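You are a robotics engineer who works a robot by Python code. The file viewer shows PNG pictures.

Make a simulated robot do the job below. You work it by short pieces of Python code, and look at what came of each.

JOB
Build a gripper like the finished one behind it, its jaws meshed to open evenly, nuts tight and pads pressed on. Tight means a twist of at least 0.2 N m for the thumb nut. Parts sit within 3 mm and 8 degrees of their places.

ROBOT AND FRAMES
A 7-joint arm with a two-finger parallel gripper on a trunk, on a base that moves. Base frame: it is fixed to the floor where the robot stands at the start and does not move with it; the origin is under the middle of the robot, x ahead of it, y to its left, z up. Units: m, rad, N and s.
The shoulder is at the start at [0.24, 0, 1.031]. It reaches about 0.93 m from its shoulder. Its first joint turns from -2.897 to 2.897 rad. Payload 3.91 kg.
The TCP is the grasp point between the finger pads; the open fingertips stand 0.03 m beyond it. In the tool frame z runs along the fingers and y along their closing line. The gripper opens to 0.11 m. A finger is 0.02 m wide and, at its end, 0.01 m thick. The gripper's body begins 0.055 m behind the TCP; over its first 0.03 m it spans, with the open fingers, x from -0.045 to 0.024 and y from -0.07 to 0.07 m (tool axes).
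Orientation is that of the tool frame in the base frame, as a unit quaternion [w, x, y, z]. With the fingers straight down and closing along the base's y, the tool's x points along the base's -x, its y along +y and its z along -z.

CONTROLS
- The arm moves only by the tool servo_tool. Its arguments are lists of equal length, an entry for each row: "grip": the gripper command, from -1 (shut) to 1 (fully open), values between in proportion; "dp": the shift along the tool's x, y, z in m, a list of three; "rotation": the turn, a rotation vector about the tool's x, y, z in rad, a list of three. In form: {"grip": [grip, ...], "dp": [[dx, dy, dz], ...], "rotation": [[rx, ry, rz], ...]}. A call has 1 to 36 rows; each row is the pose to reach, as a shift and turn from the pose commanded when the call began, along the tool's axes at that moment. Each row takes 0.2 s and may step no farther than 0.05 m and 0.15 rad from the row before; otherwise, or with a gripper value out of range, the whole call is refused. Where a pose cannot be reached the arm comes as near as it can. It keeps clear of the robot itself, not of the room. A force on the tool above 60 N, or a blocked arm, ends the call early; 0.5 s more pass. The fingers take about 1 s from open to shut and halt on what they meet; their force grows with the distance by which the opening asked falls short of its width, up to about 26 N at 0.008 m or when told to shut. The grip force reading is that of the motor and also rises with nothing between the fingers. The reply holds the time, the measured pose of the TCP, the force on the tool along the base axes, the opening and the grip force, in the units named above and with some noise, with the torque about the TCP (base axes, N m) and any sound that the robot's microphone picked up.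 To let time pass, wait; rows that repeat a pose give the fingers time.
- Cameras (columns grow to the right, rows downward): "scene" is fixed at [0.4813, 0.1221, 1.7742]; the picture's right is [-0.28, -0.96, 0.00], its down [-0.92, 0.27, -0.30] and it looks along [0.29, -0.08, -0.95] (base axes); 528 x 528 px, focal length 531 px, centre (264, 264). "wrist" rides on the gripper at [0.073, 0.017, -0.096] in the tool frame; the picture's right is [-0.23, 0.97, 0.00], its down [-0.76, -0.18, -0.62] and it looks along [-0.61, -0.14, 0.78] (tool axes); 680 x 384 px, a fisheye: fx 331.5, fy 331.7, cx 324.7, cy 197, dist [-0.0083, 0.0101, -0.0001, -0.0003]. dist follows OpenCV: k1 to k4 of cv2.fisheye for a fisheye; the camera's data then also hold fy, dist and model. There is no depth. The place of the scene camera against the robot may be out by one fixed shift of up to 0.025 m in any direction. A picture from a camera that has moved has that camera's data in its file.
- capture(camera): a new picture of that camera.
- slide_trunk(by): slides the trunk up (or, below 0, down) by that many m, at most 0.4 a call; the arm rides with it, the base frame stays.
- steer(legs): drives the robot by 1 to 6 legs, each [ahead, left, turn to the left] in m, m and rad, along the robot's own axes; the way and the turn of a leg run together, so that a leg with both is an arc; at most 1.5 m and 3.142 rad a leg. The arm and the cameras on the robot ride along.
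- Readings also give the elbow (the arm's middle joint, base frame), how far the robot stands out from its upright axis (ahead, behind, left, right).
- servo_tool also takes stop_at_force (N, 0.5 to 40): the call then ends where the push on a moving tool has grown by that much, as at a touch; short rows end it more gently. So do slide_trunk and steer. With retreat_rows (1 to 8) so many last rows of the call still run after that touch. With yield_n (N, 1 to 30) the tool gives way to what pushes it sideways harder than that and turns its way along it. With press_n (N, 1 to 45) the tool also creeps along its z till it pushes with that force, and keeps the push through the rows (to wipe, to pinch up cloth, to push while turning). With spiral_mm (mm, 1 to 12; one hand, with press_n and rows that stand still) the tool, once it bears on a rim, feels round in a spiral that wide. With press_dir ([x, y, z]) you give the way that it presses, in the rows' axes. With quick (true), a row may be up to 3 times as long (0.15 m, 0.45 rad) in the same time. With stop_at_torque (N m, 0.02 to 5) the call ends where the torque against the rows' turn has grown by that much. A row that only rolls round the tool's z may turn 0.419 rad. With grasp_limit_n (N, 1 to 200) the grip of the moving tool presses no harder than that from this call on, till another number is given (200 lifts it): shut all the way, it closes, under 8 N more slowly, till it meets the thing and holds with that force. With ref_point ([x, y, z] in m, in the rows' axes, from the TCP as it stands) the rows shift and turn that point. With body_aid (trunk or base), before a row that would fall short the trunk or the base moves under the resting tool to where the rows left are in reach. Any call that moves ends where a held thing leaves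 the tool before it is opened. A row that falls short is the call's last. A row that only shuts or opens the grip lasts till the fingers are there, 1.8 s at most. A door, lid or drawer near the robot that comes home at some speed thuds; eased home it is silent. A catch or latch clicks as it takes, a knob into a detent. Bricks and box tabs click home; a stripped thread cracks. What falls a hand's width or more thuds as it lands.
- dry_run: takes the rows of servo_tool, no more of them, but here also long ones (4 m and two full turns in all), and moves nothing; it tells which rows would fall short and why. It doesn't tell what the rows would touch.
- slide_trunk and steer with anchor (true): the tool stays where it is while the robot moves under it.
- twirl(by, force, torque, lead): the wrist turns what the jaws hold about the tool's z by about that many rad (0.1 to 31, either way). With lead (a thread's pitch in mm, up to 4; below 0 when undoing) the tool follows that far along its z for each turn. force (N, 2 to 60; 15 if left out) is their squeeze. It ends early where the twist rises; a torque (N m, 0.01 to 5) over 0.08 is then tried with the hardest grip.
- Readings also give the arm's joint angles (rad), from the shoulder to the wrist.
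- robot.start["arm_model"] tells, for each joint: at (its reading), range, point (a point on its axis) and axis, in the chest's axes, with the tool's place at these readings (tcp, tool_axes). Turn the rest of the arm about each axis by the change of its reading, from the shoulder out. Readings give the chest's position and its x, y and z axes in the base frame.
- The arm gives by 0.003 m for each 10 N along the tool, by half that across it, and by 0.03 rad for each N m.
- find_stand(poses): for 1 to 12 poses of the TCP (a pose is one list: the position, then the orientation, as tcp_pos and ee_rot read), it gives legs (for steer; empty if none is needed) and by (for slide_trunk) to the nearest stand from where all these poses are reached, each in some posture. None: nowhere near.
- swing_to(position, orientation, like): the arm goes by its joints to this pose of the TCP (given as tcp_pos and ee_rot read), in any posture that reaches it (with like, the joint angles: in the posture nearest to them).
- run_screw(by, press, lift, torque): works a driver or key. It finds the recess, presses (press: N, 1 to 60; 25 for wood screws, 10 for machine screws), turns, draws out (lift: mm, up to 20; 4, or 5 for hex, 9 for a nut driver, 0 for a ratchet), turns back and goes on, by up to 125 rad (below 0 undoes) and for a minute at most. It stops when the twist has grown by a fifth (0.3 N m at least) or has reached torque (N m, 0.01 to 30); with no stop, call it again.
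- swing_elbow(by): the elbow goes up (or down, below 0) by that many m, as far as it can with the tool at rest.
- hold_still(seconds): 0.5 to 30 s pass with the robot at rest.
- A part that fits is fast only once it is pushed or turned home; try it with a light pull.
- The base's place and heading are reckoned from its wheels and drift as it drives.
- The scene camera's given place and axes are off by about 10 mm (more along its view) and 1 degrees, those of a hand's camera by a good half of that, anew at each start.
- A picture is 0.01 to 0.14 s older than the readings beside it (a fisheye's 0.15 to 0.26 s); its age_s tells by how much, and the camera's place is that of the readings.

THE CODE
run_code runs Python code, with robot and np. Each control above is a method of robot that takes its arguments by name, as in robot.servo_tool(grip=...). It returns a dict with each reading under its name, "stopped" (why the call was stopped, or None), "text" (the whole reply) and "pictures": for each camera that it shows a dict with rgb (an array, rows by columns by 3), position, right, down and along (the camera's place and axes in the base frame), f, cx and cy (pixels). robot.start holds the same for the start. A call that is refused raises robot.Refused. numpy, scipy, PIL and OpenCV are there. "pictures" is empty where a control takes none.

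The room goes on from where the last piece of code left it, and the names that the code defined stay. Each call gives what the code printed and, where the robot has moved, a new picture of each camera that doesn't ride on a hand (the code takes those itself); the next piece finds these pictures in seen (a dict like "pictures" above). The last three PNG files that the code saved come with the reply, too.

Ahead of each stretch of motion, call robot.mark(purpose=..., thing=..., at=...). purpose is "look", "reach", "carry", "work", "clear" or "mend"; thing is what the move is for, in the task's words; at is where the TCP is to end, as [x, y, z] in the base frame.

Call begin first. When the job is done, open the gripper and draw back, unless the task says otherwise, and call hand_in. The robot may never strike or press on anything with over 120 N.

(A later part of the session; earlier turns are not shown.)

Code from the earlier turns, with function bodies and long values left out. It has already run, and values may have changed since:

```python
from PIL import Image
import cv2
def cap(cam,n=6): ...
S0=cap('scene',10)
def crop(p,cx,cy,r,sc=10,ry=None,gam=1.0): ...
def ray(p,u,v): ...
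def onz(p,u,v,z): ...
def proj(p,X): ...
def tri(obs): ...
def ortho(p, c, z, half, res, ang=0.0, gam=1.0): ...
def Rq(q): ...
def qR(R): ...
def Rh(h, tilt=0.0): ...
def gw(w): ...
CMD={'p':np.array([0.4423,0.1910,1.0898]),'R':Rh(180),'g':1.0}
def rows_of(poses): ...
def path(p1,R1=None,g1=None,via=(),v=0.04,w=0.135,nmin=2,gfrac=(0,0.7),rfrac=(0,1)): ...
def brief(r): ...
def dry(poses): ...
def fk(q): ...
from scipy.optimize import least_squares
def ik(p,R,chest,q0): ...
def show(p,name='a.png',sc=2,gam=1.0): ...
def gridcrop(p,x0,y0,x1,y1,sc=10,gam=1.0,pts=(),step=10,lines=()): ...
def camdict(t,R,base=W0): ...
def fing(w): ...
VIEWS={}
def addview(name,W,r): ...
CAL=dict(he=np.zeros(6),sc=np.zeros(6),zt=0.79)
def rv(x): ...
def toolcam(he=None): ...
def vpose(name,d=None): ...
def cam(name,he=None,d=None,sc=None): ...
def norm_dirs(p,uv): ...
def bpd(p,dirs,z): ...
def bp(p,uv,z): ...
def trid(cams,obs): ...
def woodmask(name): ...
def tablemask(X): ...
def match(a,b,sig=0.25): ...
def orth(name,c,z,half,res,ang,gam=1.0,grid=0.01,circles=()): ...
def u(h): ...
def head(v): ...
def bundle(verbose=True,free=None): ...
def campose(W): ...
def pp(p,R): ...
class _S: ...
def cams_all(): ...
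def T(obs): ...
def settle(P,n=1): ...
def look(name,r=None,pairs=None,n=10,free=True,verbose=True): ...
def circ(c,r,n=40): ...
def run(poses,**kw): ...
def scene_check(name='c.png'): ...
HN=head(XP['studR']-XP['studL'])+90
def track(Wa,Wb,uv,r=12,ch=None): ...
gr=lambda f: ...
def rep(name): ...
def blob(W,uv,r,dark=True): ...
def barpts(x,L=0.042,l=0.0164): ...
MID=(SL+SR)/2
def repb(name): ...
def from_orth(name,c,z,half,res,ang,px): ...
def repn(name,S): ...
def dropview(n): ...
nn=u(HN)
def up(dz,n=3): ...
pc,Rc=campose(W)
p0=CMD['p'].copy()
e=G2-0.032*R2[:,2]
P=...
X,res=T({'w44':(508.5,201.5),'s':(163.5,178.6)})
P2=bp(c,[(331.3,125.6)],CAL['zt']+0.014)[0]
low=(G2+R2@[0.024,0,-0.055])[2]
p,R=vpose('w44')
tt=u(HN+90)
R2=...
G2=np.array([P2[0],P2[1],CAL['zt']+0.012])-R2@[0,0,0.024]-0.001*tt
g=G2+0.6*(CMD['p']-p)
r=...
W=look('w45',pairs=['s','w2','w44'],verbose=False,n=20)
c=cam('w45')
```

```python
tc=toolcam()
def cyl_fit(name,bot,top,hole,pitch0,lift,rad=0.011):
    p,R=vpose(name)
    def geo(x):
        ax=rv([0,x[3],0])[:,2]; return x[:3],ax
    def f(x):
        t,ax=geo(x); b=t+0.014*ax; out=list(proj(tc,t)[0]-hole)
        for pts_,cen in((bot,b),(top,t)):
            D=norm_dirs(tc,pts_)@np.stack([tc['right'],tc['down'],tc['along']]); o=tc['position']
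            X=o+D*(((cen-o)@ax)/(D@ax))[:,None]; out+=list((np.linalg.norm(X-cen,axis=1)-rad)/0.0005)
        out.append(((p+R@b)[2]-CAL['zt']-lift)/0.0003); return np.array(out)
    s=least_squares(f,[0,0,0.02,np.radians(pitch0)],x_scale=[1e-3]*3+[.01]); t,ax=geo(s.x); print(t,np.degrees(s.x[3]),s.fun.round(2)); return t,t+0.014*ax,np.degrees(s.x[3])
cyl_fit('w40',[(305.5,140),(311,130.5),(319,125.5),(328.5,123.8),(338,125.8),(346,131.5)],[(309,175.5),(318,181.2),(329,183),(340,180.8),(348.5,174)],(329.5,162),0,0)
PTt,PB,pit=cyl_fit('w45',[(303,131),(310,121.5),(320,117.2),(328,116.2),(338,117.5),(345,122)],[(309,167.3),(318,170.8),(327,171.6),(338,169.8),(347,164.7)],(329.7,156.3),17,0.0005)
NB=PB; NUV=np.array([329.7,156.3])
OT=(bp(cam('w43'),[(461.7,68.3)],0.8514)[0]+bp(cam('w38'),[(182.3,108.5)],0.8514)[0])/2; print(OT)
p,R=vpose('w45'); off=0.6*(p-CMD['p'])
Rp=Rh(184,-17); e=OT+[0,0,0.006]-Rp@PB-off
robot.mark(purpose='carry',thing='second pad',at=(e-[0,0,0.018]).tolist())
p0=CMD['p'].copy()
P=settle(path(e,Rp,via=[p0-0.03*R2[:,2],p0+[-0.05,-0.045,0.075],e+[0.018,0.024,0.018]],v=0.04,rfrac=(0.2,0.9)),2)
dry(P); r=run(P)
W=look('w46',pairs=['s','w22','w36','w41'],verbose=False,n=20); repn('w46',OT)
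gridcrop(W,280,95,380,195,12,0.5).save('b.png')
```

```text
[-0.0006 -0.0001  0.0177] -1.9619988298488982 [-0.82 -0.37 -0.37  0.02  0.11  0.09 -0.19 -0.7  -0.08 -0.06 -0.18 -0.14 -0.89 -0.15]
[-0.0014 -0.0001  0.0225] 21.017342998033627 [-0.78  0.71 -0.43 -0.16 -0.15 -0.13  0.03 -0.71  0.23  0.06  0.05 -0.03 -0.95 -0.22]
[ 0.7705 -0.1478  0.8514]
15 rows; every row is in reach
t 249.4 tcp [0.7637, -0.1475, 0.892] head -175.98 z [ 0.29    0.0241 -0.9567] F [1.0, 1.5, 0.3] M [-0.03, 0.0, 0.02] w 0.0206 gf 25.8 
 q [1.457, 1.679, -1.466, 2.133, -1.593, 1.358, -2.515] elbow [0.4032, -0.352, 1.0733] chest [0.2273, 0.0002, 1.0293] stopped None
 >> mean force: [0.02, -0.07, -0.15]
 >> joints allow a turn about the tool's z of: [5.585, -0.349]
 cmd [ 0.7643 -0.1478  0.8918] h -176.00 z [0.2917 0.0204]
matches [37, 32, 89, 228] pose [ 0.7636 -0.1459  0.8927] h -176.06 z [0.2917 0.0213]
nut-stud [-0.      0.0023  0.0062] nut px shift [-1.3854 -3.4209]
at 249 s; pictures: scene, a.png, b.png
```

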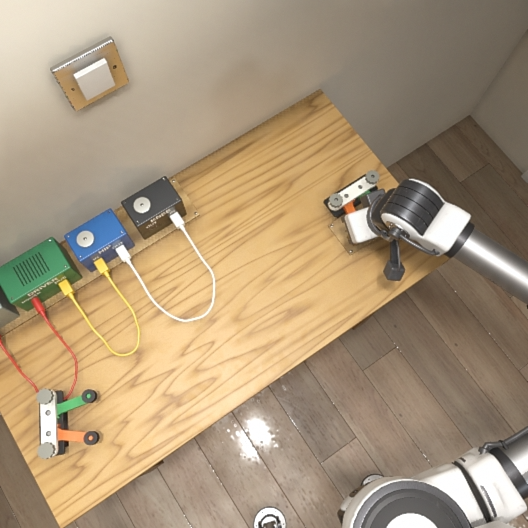

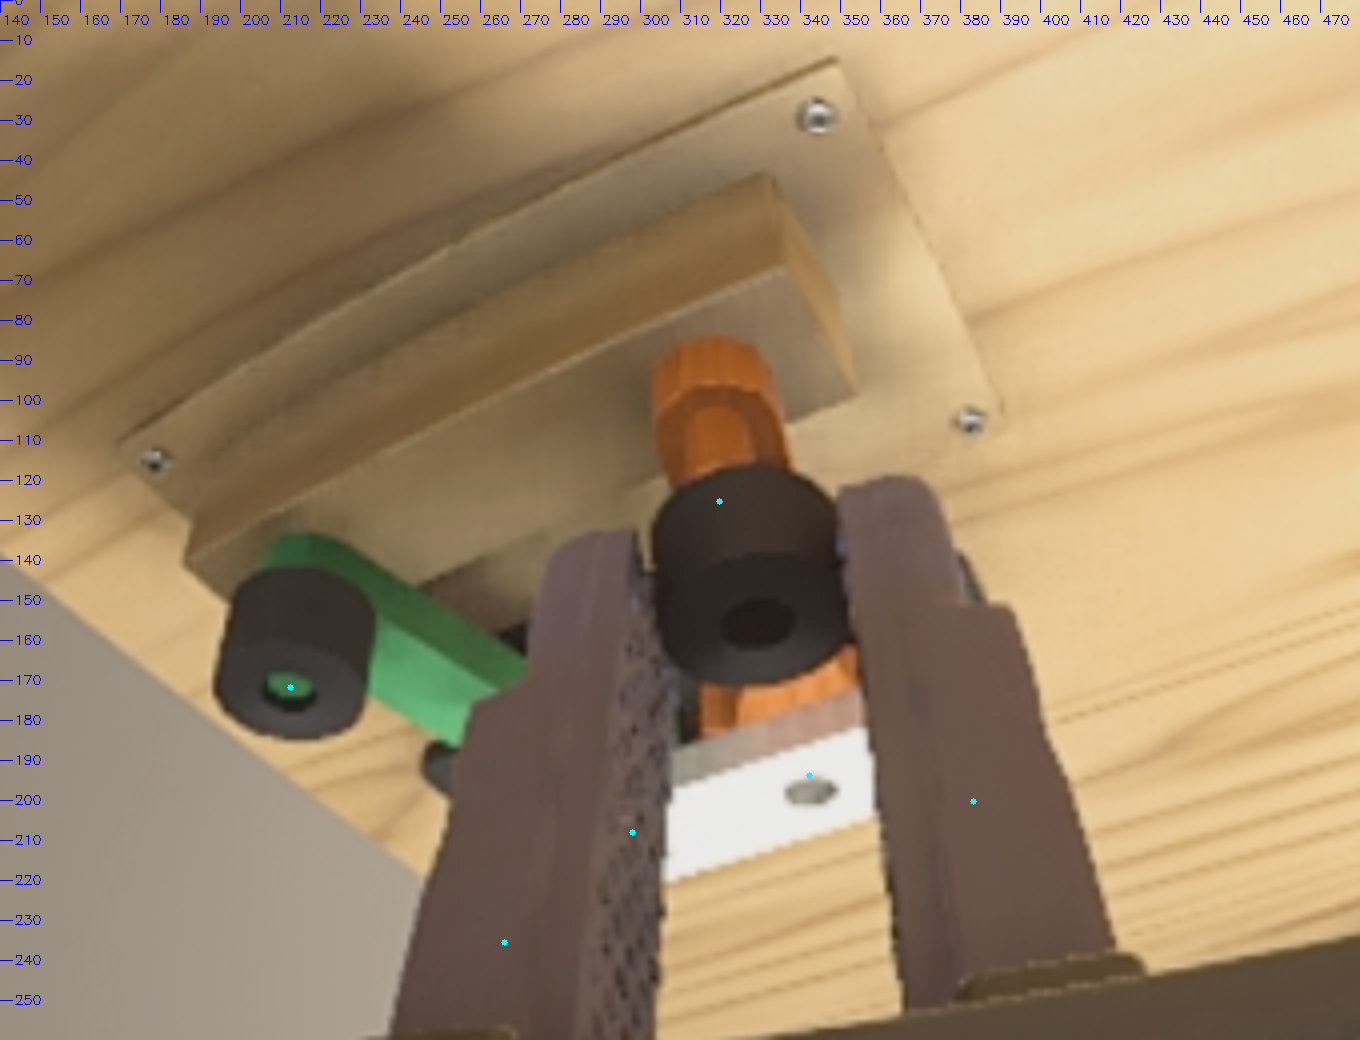

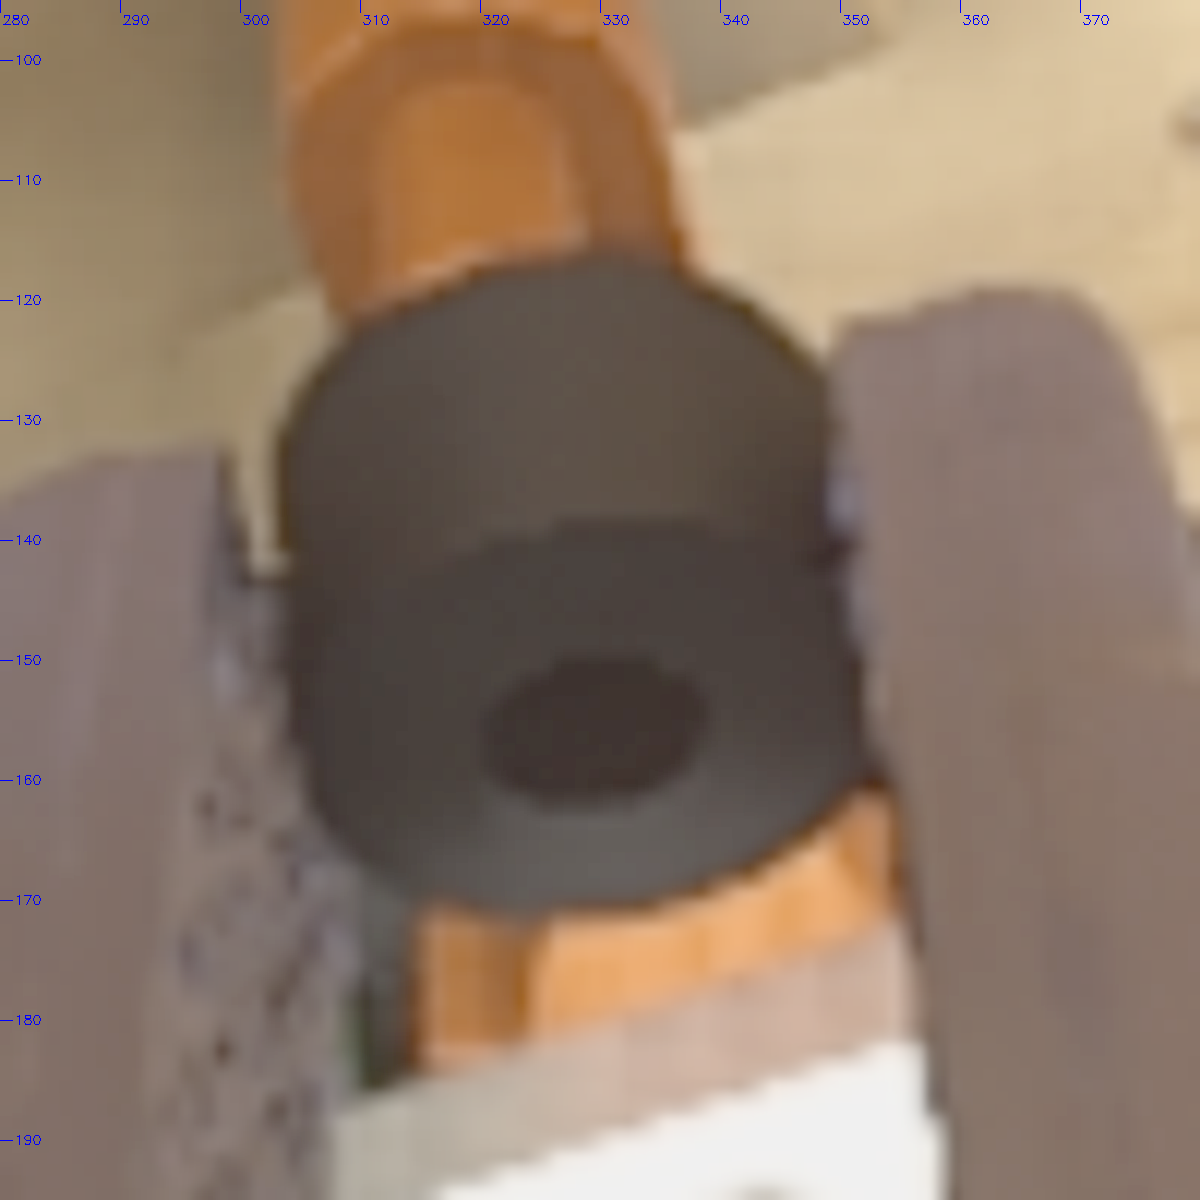

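```python
def edgepts(W,cen,ax,angs,rad=0.011):
    f=np.log(W['f32'].mean(2)+8).astype(np.float32); f=W['f32'].mean(2).astype(np.float32); e1=np.cross([0,1,0],ax); e1/=np.linalg.norm(e1); e2=np.cross(ax,e1); out=[]
    for a in np.radians(angs):
        d=np.cos(a)*e1+np.sin(a)*e2; rr=np.linspace(rad-0.002,rad+0.002,81); uv=proj(tc,cen+rr[:,None]*d).astype(np.float32)
        v=cv2.remap(f,uv[None,:,0]-.5,uv[None,:,1]-.5,cv2.INTER_CUBIC)[0]; th=(v[:8].mean()+v[-8:].mean())/2
        if v[-8:].mean()-v[:8].mean()>8: out.append(uv[np.argmax(v>th)])
    return np.array(out,float)
for name,hole,lift in [('w39',(326.3,136.8),0),('w40',(329.5,162),0),('w44',(331.3,125.6),0),('w45',(329.6,156.2),0.0005)]:
    p,R=vpose(name); t=R.T@(bp(cam(name),[hole],CAL['zt']+0.014+lift)[0]-p); ax=R.T@[0,0,-1.]; ax[1]=0; ax/=np.linalg.norm(ax)
    W=VIEWS[name]['W']; print(name,'upright pitch %.1f'%np.degrees(np.arctan2(ax[0],ax[2])),'bottom',t+0.014*ax)
    a,b_,_=cyl_fit(name,edgepts(W,t+0.014*ax,ax,np.arange(-40,61,12)),edgepts(W,t,ax,np.arange(140,231,12)),hole,10,lift); print('  fit bottom',b_)
Image.fromarray(orth('w46',OT,0.8395,0.016,0.00004,4.1,0.8,grid=0.02,circles=[(0,0,0.0037),(0,0,0.008)])).save('a.png')
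```

```text
w39 upright pitch 0.2 bottom [ 0.0006 -0.0007  0.0515]
[ 0.0008 -0.0007  0.0375] -0.8751541986107816 [ 0.02 -0.37  0.01 -0.13 -0.17 -0.01  0.16  0.04 -0.27 -0.17 -0.27  0.3   0.11 -0.17 -0.36 -0.35 -0.33  0.08 -0.2  -0.1 ]
  fit bottom [ 0.0005 -0.0007  0.0515]
w40 upright pitch 0.1 bottom [-0.0008  0.0002  0.0316]
[-0.0009  0.0001  0.0176] 0.4530396460781242 [-0.34  0.21  0.11  0.37 -0.05  0.22 -0.01  0.25 -0.1   0.14  0.08 -0.27  0.18  0.32 -0.04  0.19  0.23  0.17  0.32  0.15]
  fit bottom [-0.0008  0.0001  0.0316]
w44 upright pitch 17.8 bottom [0.0015 0.0013 0.0682]
[-0.0031  0.0014  0.055 ] 18.552257215974986 [ 0.3   0.36  0.14 -0.42 -0.1  -0.11  0.15  0.08 -0.32 -0.03 -0.15 -0.01  0.22  0.06  0.1  -0.15 -0.51 -0.16  0.1  -0.09]
  fit bottom [0.0014 0.0014 0.0682]
w45 upright pitch 17.0 bottom [0.0032 0.0003 0.0356]
[-0.0011  0.0001  0.0223] 18.454054690522465 [-0.44  0.37 -0.08 -0.33 -0.07 -0.04  0.27  0.24 -0.23 -0.22 -0.21  0.   -0.19 -0.3  -0.14 -0.22  0.17  0.32  0.15 -0.09]
  fit bottom [0.0033 0.0001 0.0356]
at 249 s; pictures: a.png
```

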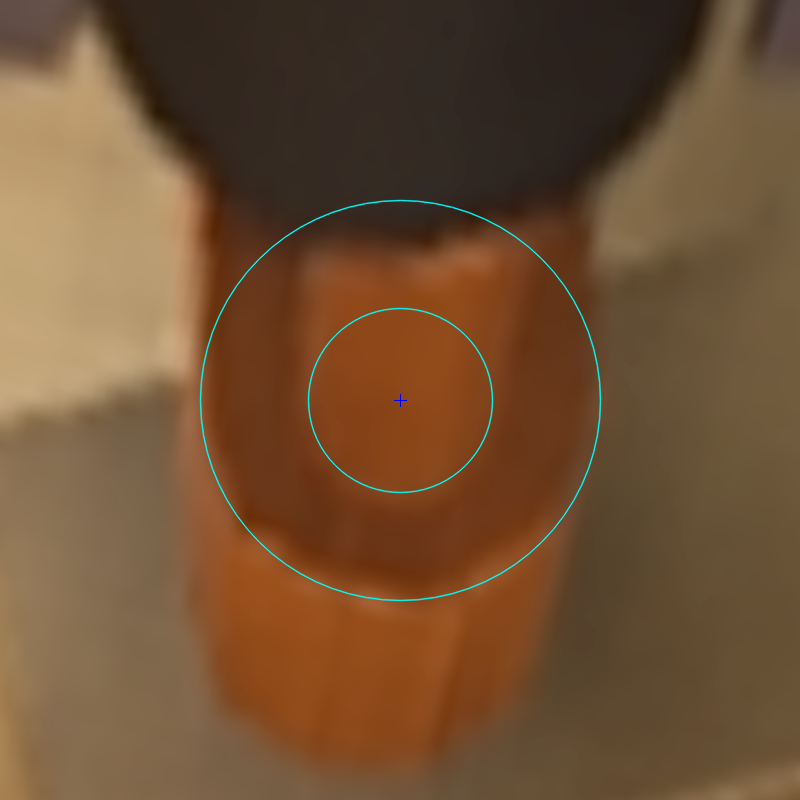

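```python
PB=np.array([0.0032,0.0001,0.0356]); NB=PB
p,R=vpose('w46'); err=p+R@PB-OT; print(err)
d=-0.85*err; d[2]=0; p0=CMD['p'].copy()
P=[(p0+d*a-[0,0,dz],CMD['R'],-1.0) for a,dz in [(0.55,0.0008),(1,0.002),(1,0.0032)]+[(1,0.0032+0.001*i) for i in range(1,14)]]
r=run(P,stop_at_force=5)
W=look('w47',pairs=['s','w41','w46'],verbose=False); repn('w47',OT)
```

```text
[0.0004 0.0025 0.0063]
t 251.8 tcp [0.7638, -0.1504, 0.8874] head -175.97 z [ 0.2922  0.0242 -0.9561] F [0.2, 1.1, 0.7] M [0.02, -0.03, -0.01] w 0.0206 gf 26.0 
 q [1.464, 1.656, -1.471, 2.133, -1.613, 1.365, -2.522] elbow [0.4009, -0.3544, 1.0659] chest [0.2272, -0.0011, 1.0317] stopped stopped in row 10: the force on the tool changed by as much as was asked; the commanded pose now lies on the row's line, as far along as the tool got
 >> joints allow a turn about the tool's z of: [5.585, -0.349]
 >> stopped in row 10: the force on the tool changed by as much as was asked; the commanded pose now lies on the row's line, as far along as the tool got
 cmd [ 0.764  -0.1499  0.8874] h -176.00 z [0.2917 0.0204]
matches [32, 202, 474] pose [ 0.7629 -0.1498  0.8867] h -176.05 z [0.292  0.0212]
nut-stud [-0.0003 -0.0014  0.0004] nut px shift [-1.3594 -3.4475]
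at 252 s; pictures: scene, a.png
```

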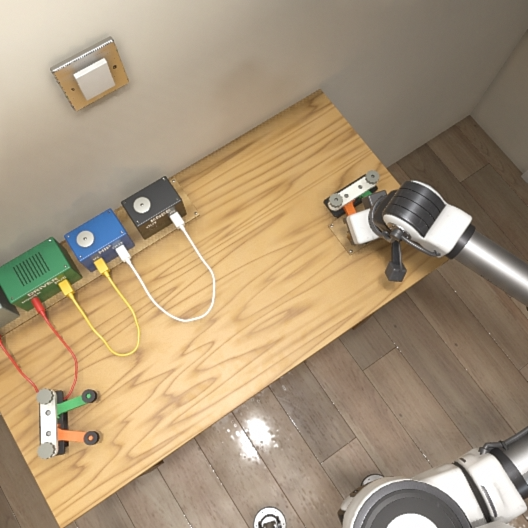

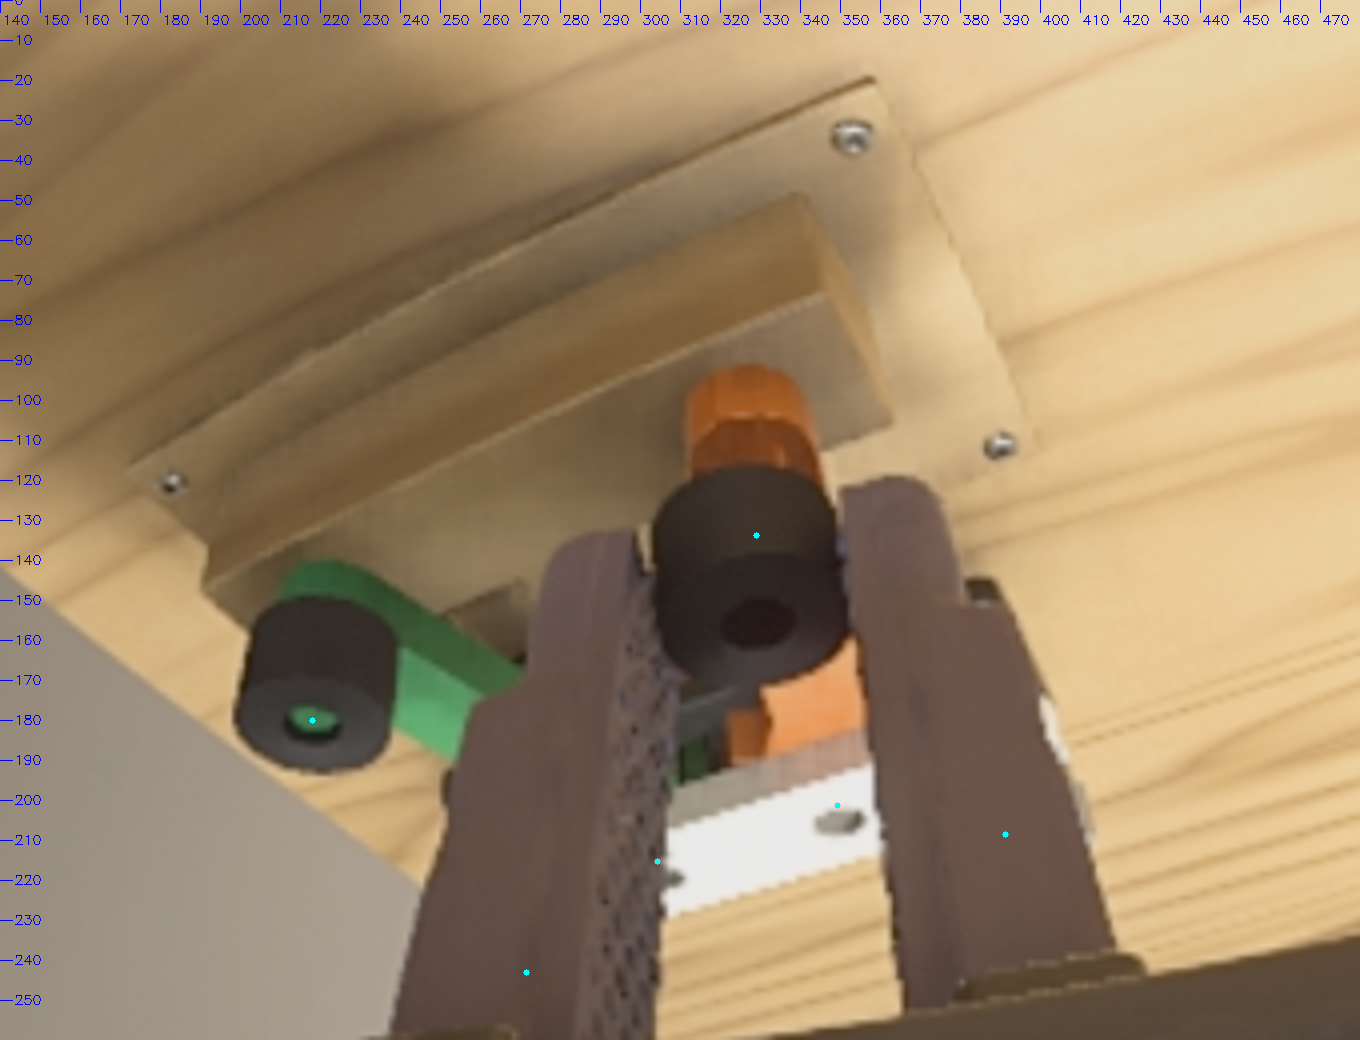

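```python
d=np.array([0.0002,0.0012,0]); p0=CMD['p'].copy()
P=[(p0+d*a-[0,0,dz],CMD['R'],-1.0) for a,dz in [(0.5,0),(1,0),(1,0.0003),(1,0.0008),(1,0.0015)]+[(1,0.0015+0.001*i) for i in range(1,9)]]
r=run(P,stop_at_force=5)
W=look('w48',pairs=['s','w41','w46'],verbose=False); repn('w48',OT)
```

```text
t 253.8 tcp [0.7638, -0.1492, 0.8872] head -175.97 z [ 0.2922  0.0242 -0.9561] F [-0.1, 0.6, 0.0] M [0.02, 0.0, -0.01] w 0.0206 gf 25.6 
 q [1.461, 1.658, -1.471, 2.131, -1.613, 1.363, -2.52] elbow [0.4032, -0.3536, 1.0668] chest [0.2272, -0.0011, 1.0317] stopped stopped in row 8: the force on the tool changed by as much as was asked; the commanded pose now lies on the row's line, as far along as the tool got
 >> joints allow a turn about the tool's z of: [5.585, -0.349]
 >> stopped in row 8: the force on the tool changed by as much as was asked; the commanded pose now lies on the row's line, as far along as the tool got
 cmd [ 0.7641 -0.1492  0.8874] h -176.00 z [0.2917 0.0204]
matches [33, 205, 465] pose [ 0.7636 -0.1489  0.8867] h -176.05 z [0.2919 0.0208]
nut-stud [ 0.0004 -0.0005  0.0003] nut px shift [-1.4236 -3.4163]
at 254 s; pictures: scene, a.png
```

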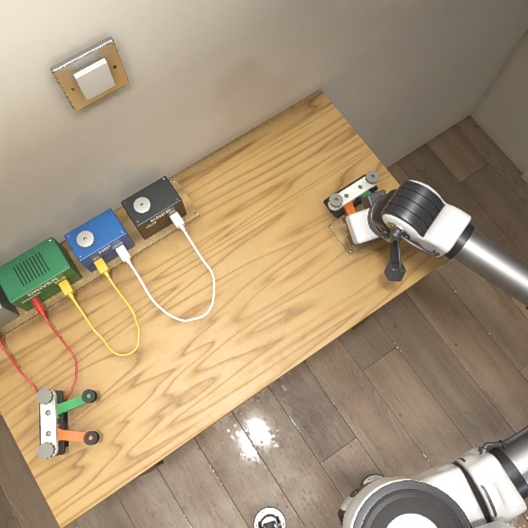

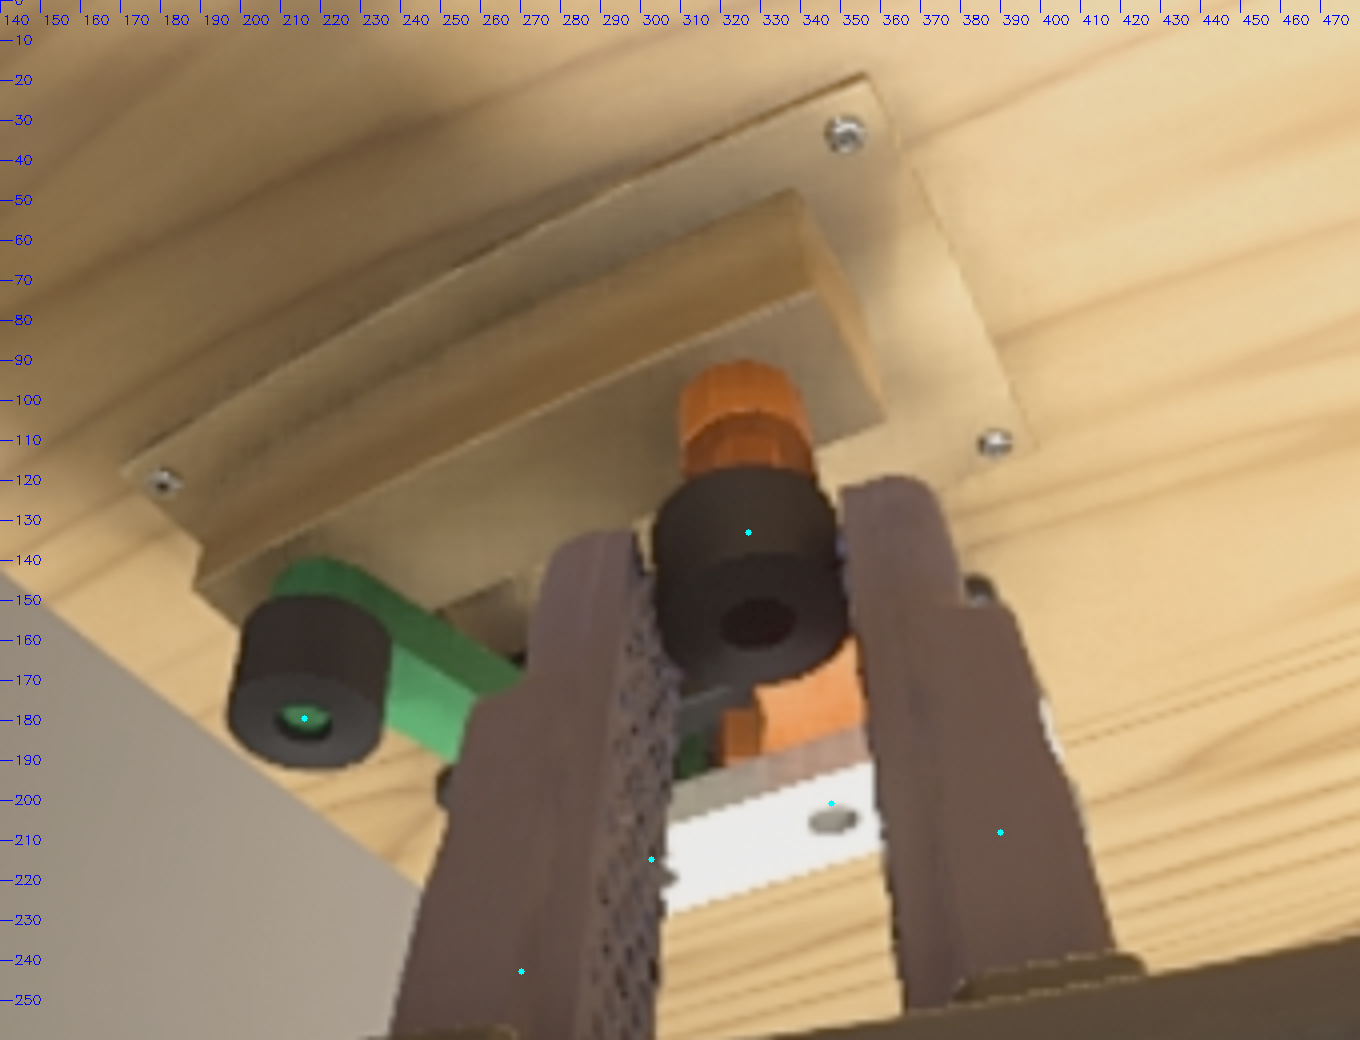

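```python
sv=dict(CMD); pd=(CMD['R'].T@[0,0,-1.]).tolist()
robot.mark(purpose='work',thing='second pad',at=[0.7635,-0.1485,0.8745])
r=run([(CMD['p'].copy(),CMD['R'],-1.0)]*2,press_n=8,spiral_mm=2.5,press_dir=pd)
W=look('w49',pairs=['s','w41','w46'],verbose=False); repn('w49',OT)
```

```text
t 257.3 tcp [0.7634, -0.1485, 0.8742] head -176.09 z [ 0.2979  0.0241 -0.9543] F [0.2, -0.4, 0.7] M [-0.02, 0.0, -0.04] w 0.0205 gf 26.1 
 q [1.464, 1.644, -1.497, 2.145, -1.646, 1.342, -2.508] elbow [0.4001, -0.3539, 1.0596] chest [0.2272, -0.0011, 1.0315] stopped stopped in row 2: it sank and bears again, or is held from two sides; the commanded pose is now the measured one
 >> mean force: [-0.08, -0.19, 5.04]
 >> joints allow a turn about the tool's z of: [5.585, -0.349]
 >> the tool went since the first touch: [-0.0007, 0.0011, -0.0119]
 >> heard: snap
 >> stopped in row 2: it sank and bears again, or is held from two sides; the commanded pose is now the measured one
 cmd [ 0.7634 -0.1485  0.8742] h -176.09 z [0.2979 0.0241]
matches [25, 157, 370] pose [ 0.7625 -0.1478  0.8744] h -176.20 z [0.3006 0.0216]
nut-stud [-0.0003  0.0007 -0.0119] nut px shift [-1.1574 -3.0863]
at 257 s; pictures: scene, a.png
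```

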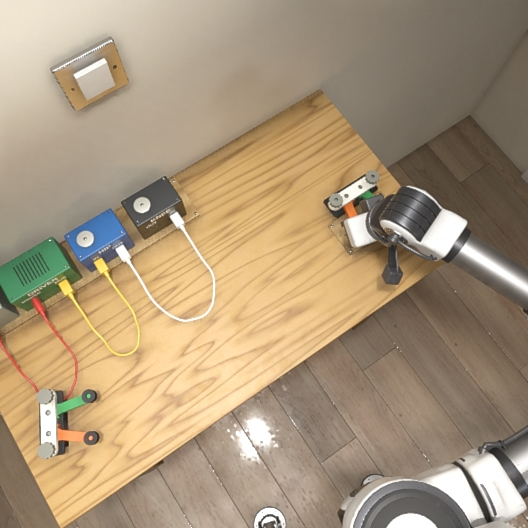

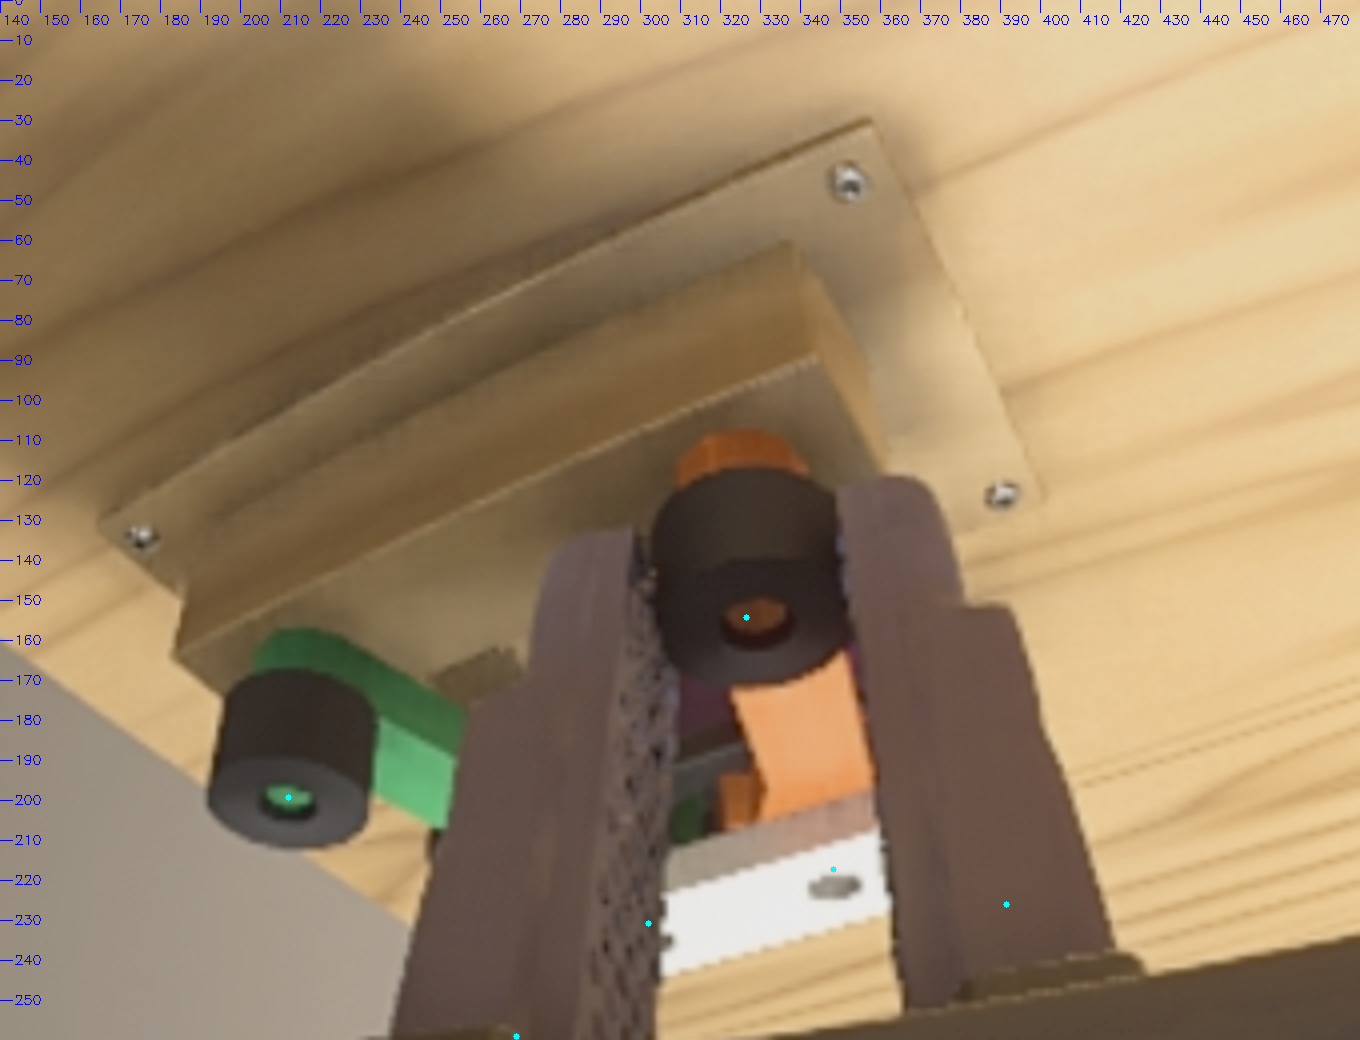

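```python
p0=CMD['p'].copy()
r=run([(p0+[0,0,0.0007*i],CMD['R'],-1.0) for i in range(1,5)]+[(p0+[0,0,0.0031],CMD['R'],-1.0)])
W=cap('wrist'); gridcrop(W,180,80,410,230,6,0.6).save('a.png')
```

```text
t 258.6 tcp [0.7637, -0.1495, 0.8772] head -176.11 z [ 0.2959  0.026  -0.9549] F [0.5, 0.2, -2.6] M [0.04, 0.08, 0.0] w 0.0205 gf 26.1 
 q [1.463, 1.648, -1.494, 2.142, -1.637, 1.347, -2.51] elbow [0.3989, -0.3508, 1.0596] chest [0.2274, -0.0012, 1.0316] stopped None
 >> joints allow a turn about the tool's z of: [5.585, -0.349]
 cmd [ 0.7634 -0.1485  0.8773] h -176.09 z [0.2979 0.0241]
at 259 s; pictures: scene, a.png
```

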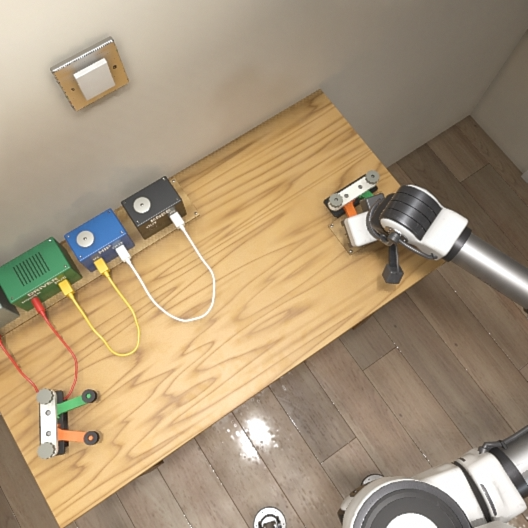

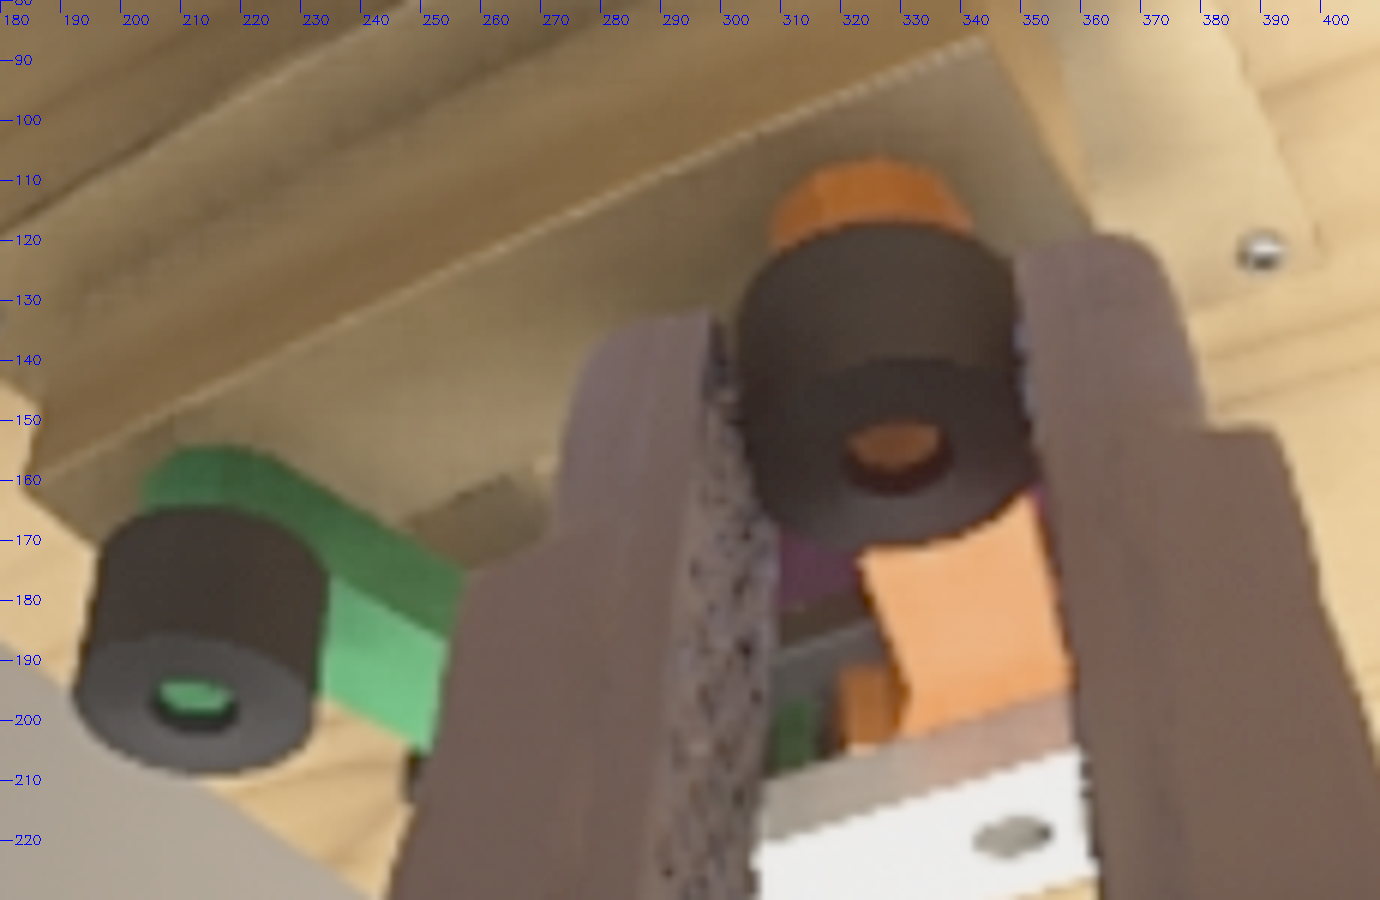

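```python
e=np.array([0.70,-0.135,0.97])
robot.mark(purpose='clear',thing='second pad',at=e.tolist())
p0=CMD['p']-[0,0,0.0025]
run([(p0,CMD['R'],-1.0),(p0,CMD['R'],gw(0.04))])
r=run(path(e,None,gw(0.08),via=[p0+[-0.005,0,0.028]],v=0.03,gfrac=(0.4,0.9)))
W=look('w50',pairs=['s','w46'],verbose=False)
SF=cap('scene',8)
cs=dict(cam('s')); cs['rgb']=SF['rgb']
A=orth(cs,MID-0.03*u(HN),0.8535,0.07,0.0002,HN); B=orth(cs,(0.59,0.425),0.8535,0.07,0.0002,81.7)
Image.fromarray(np.hstack([A,B])).save('a.png')
show(W,'b.png',gam=0.8)
d=np.abs(SF['f32']-S0['f32']).max(2); Image.fromarray(np.clip(d*3,0,255).astype(np.uint8)).resize((1056,1056)).save('c.png')
```

```text
t 259.5 tcp [0.7633, -0.1483, 0.8758] head -176.23 z [ 0.294   0.0257 -0.9554] F [-0.2, -0.8, 0.1] M [0.01, -0.01, 0.01] w 0.0398 gf 0.1 
 q [1.463, 1.646, -1.497, 2.142, -1.641, 1.344, -2.51] elbow [0.3989, -0.3508, 1.0596] chest [0.2273, -0.0011, 1.0317] stopped None
 >> joints allow a turn about the tool's z of: [5.585, -0.349]
 cmd [ 0.7634 -0.1485  0.8748] h -176.09 z [0.2979 0.0241]
t 261.2 tcp [0.6986, -0.1344, 0.9695] head -176.09 z [ 0.2997  0.0242 -0.9537] F [0.6, 0.2, -0.3] M [0.03, 0.01, 0.01] w 0.08 gf 0.0 
 q [1.593, 1.749, -1.236, 2.278, -1.401, 1.461, -2.475] elbow [0.3515, -0.3519, 1.1068] chest [0.2274, -0.0011, 1.0317] stopped None
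 >> joints allow a turn about the tool's z of: [2.443, -0.524]
 cmd [ 0.7   -0.135  0.97 ] h -176.09 z [0.2979 0.0241]
matches [58, 180] pose [ 0.6996 -0.1334  0.9693] h -176.15 z [0.3019 0.0188]
at 261 s; pictures: scene, a.png, b.png, c.png
```

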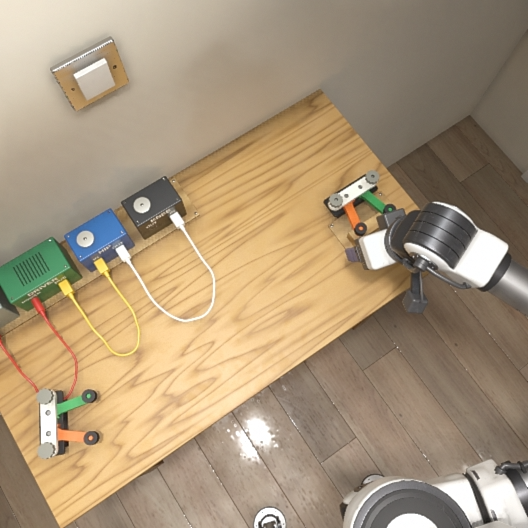

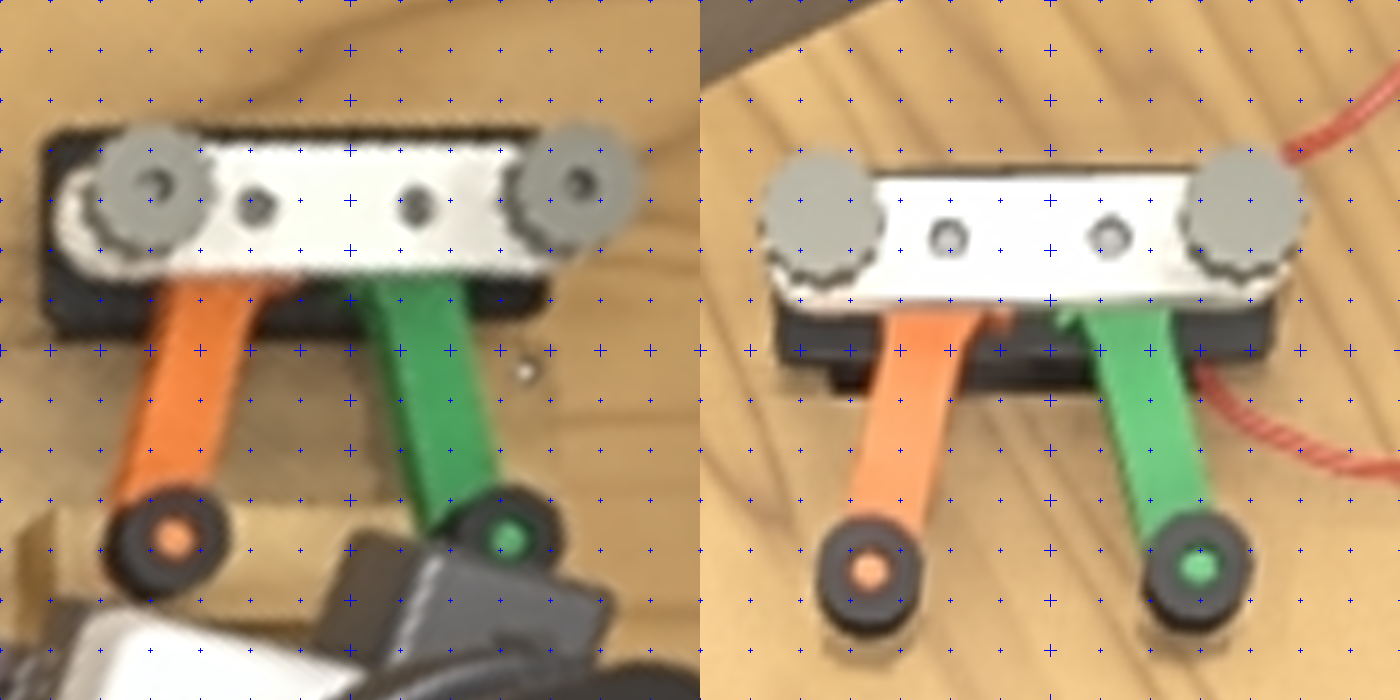

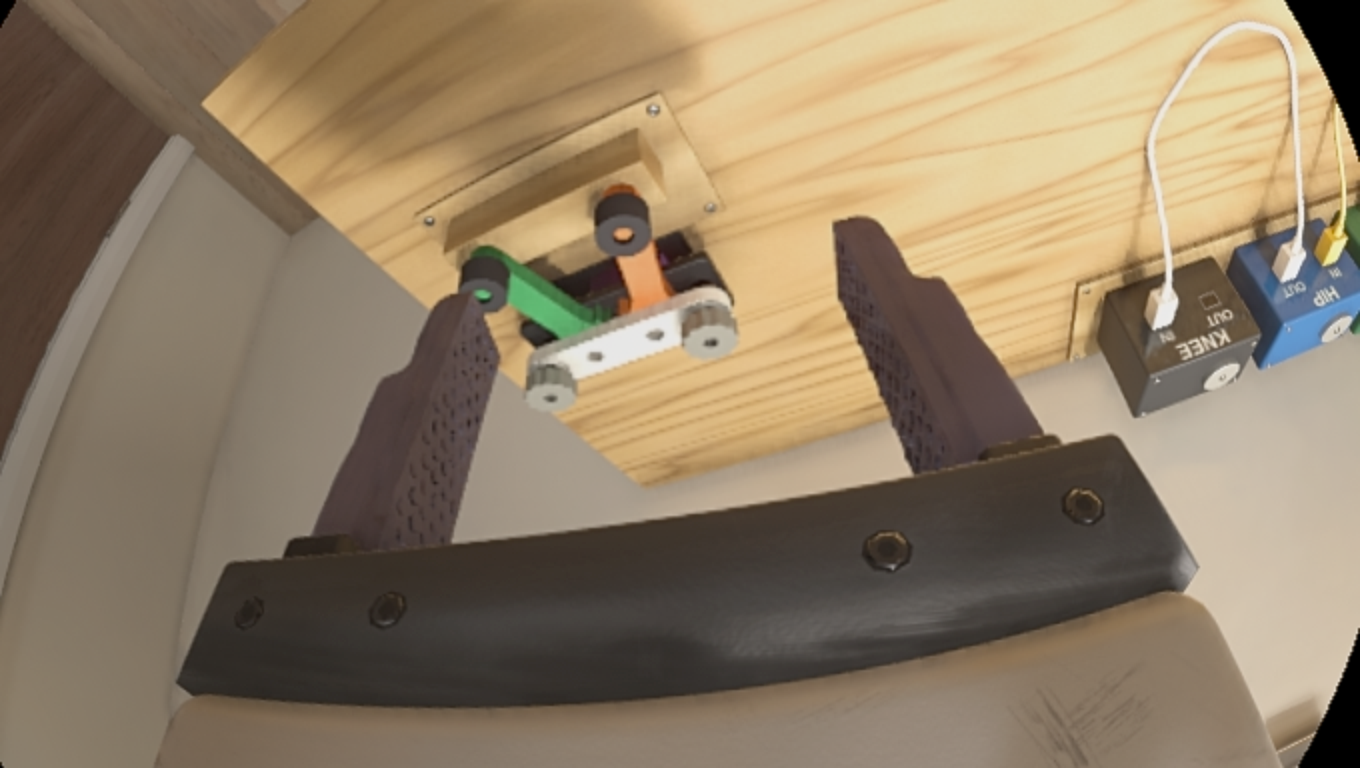

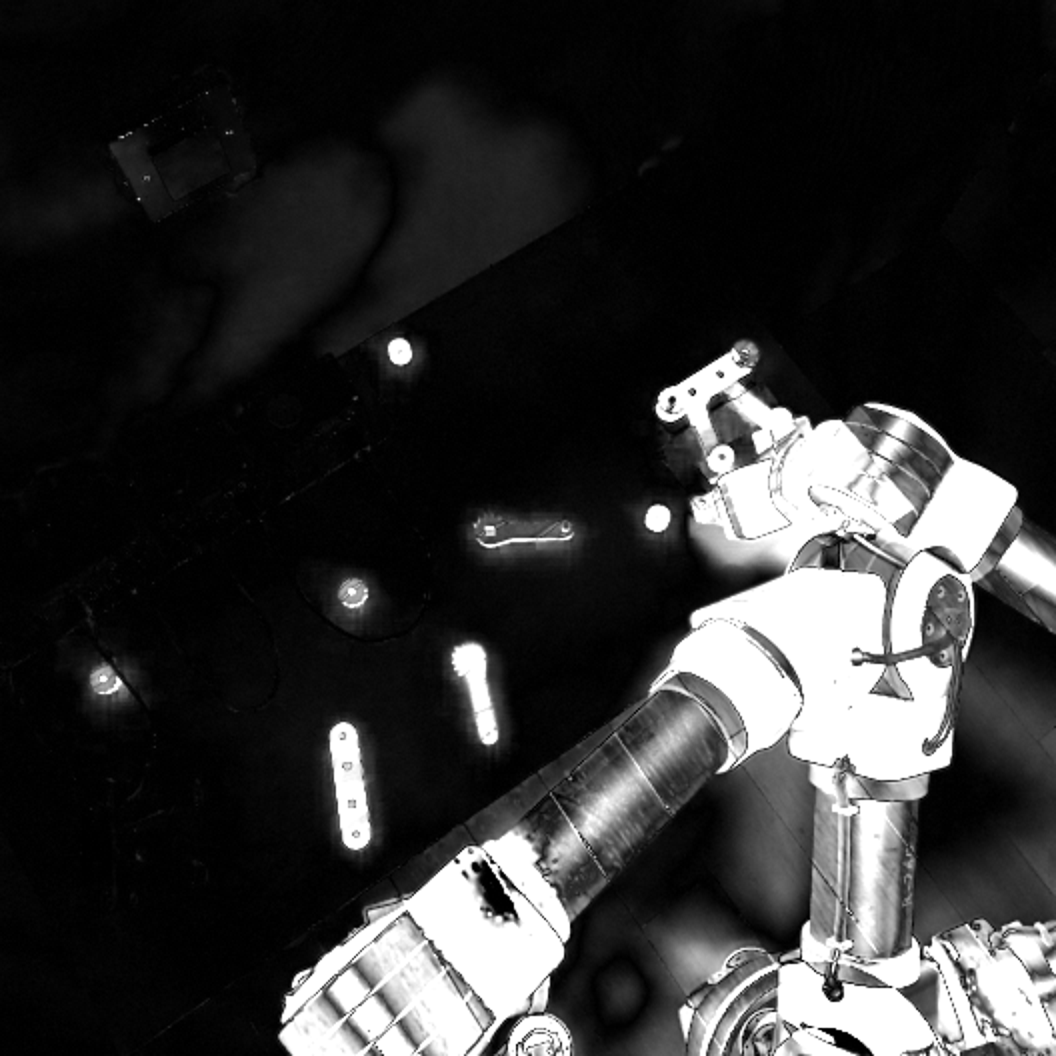

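Request:
hand_in()

```text
Handed in.
```

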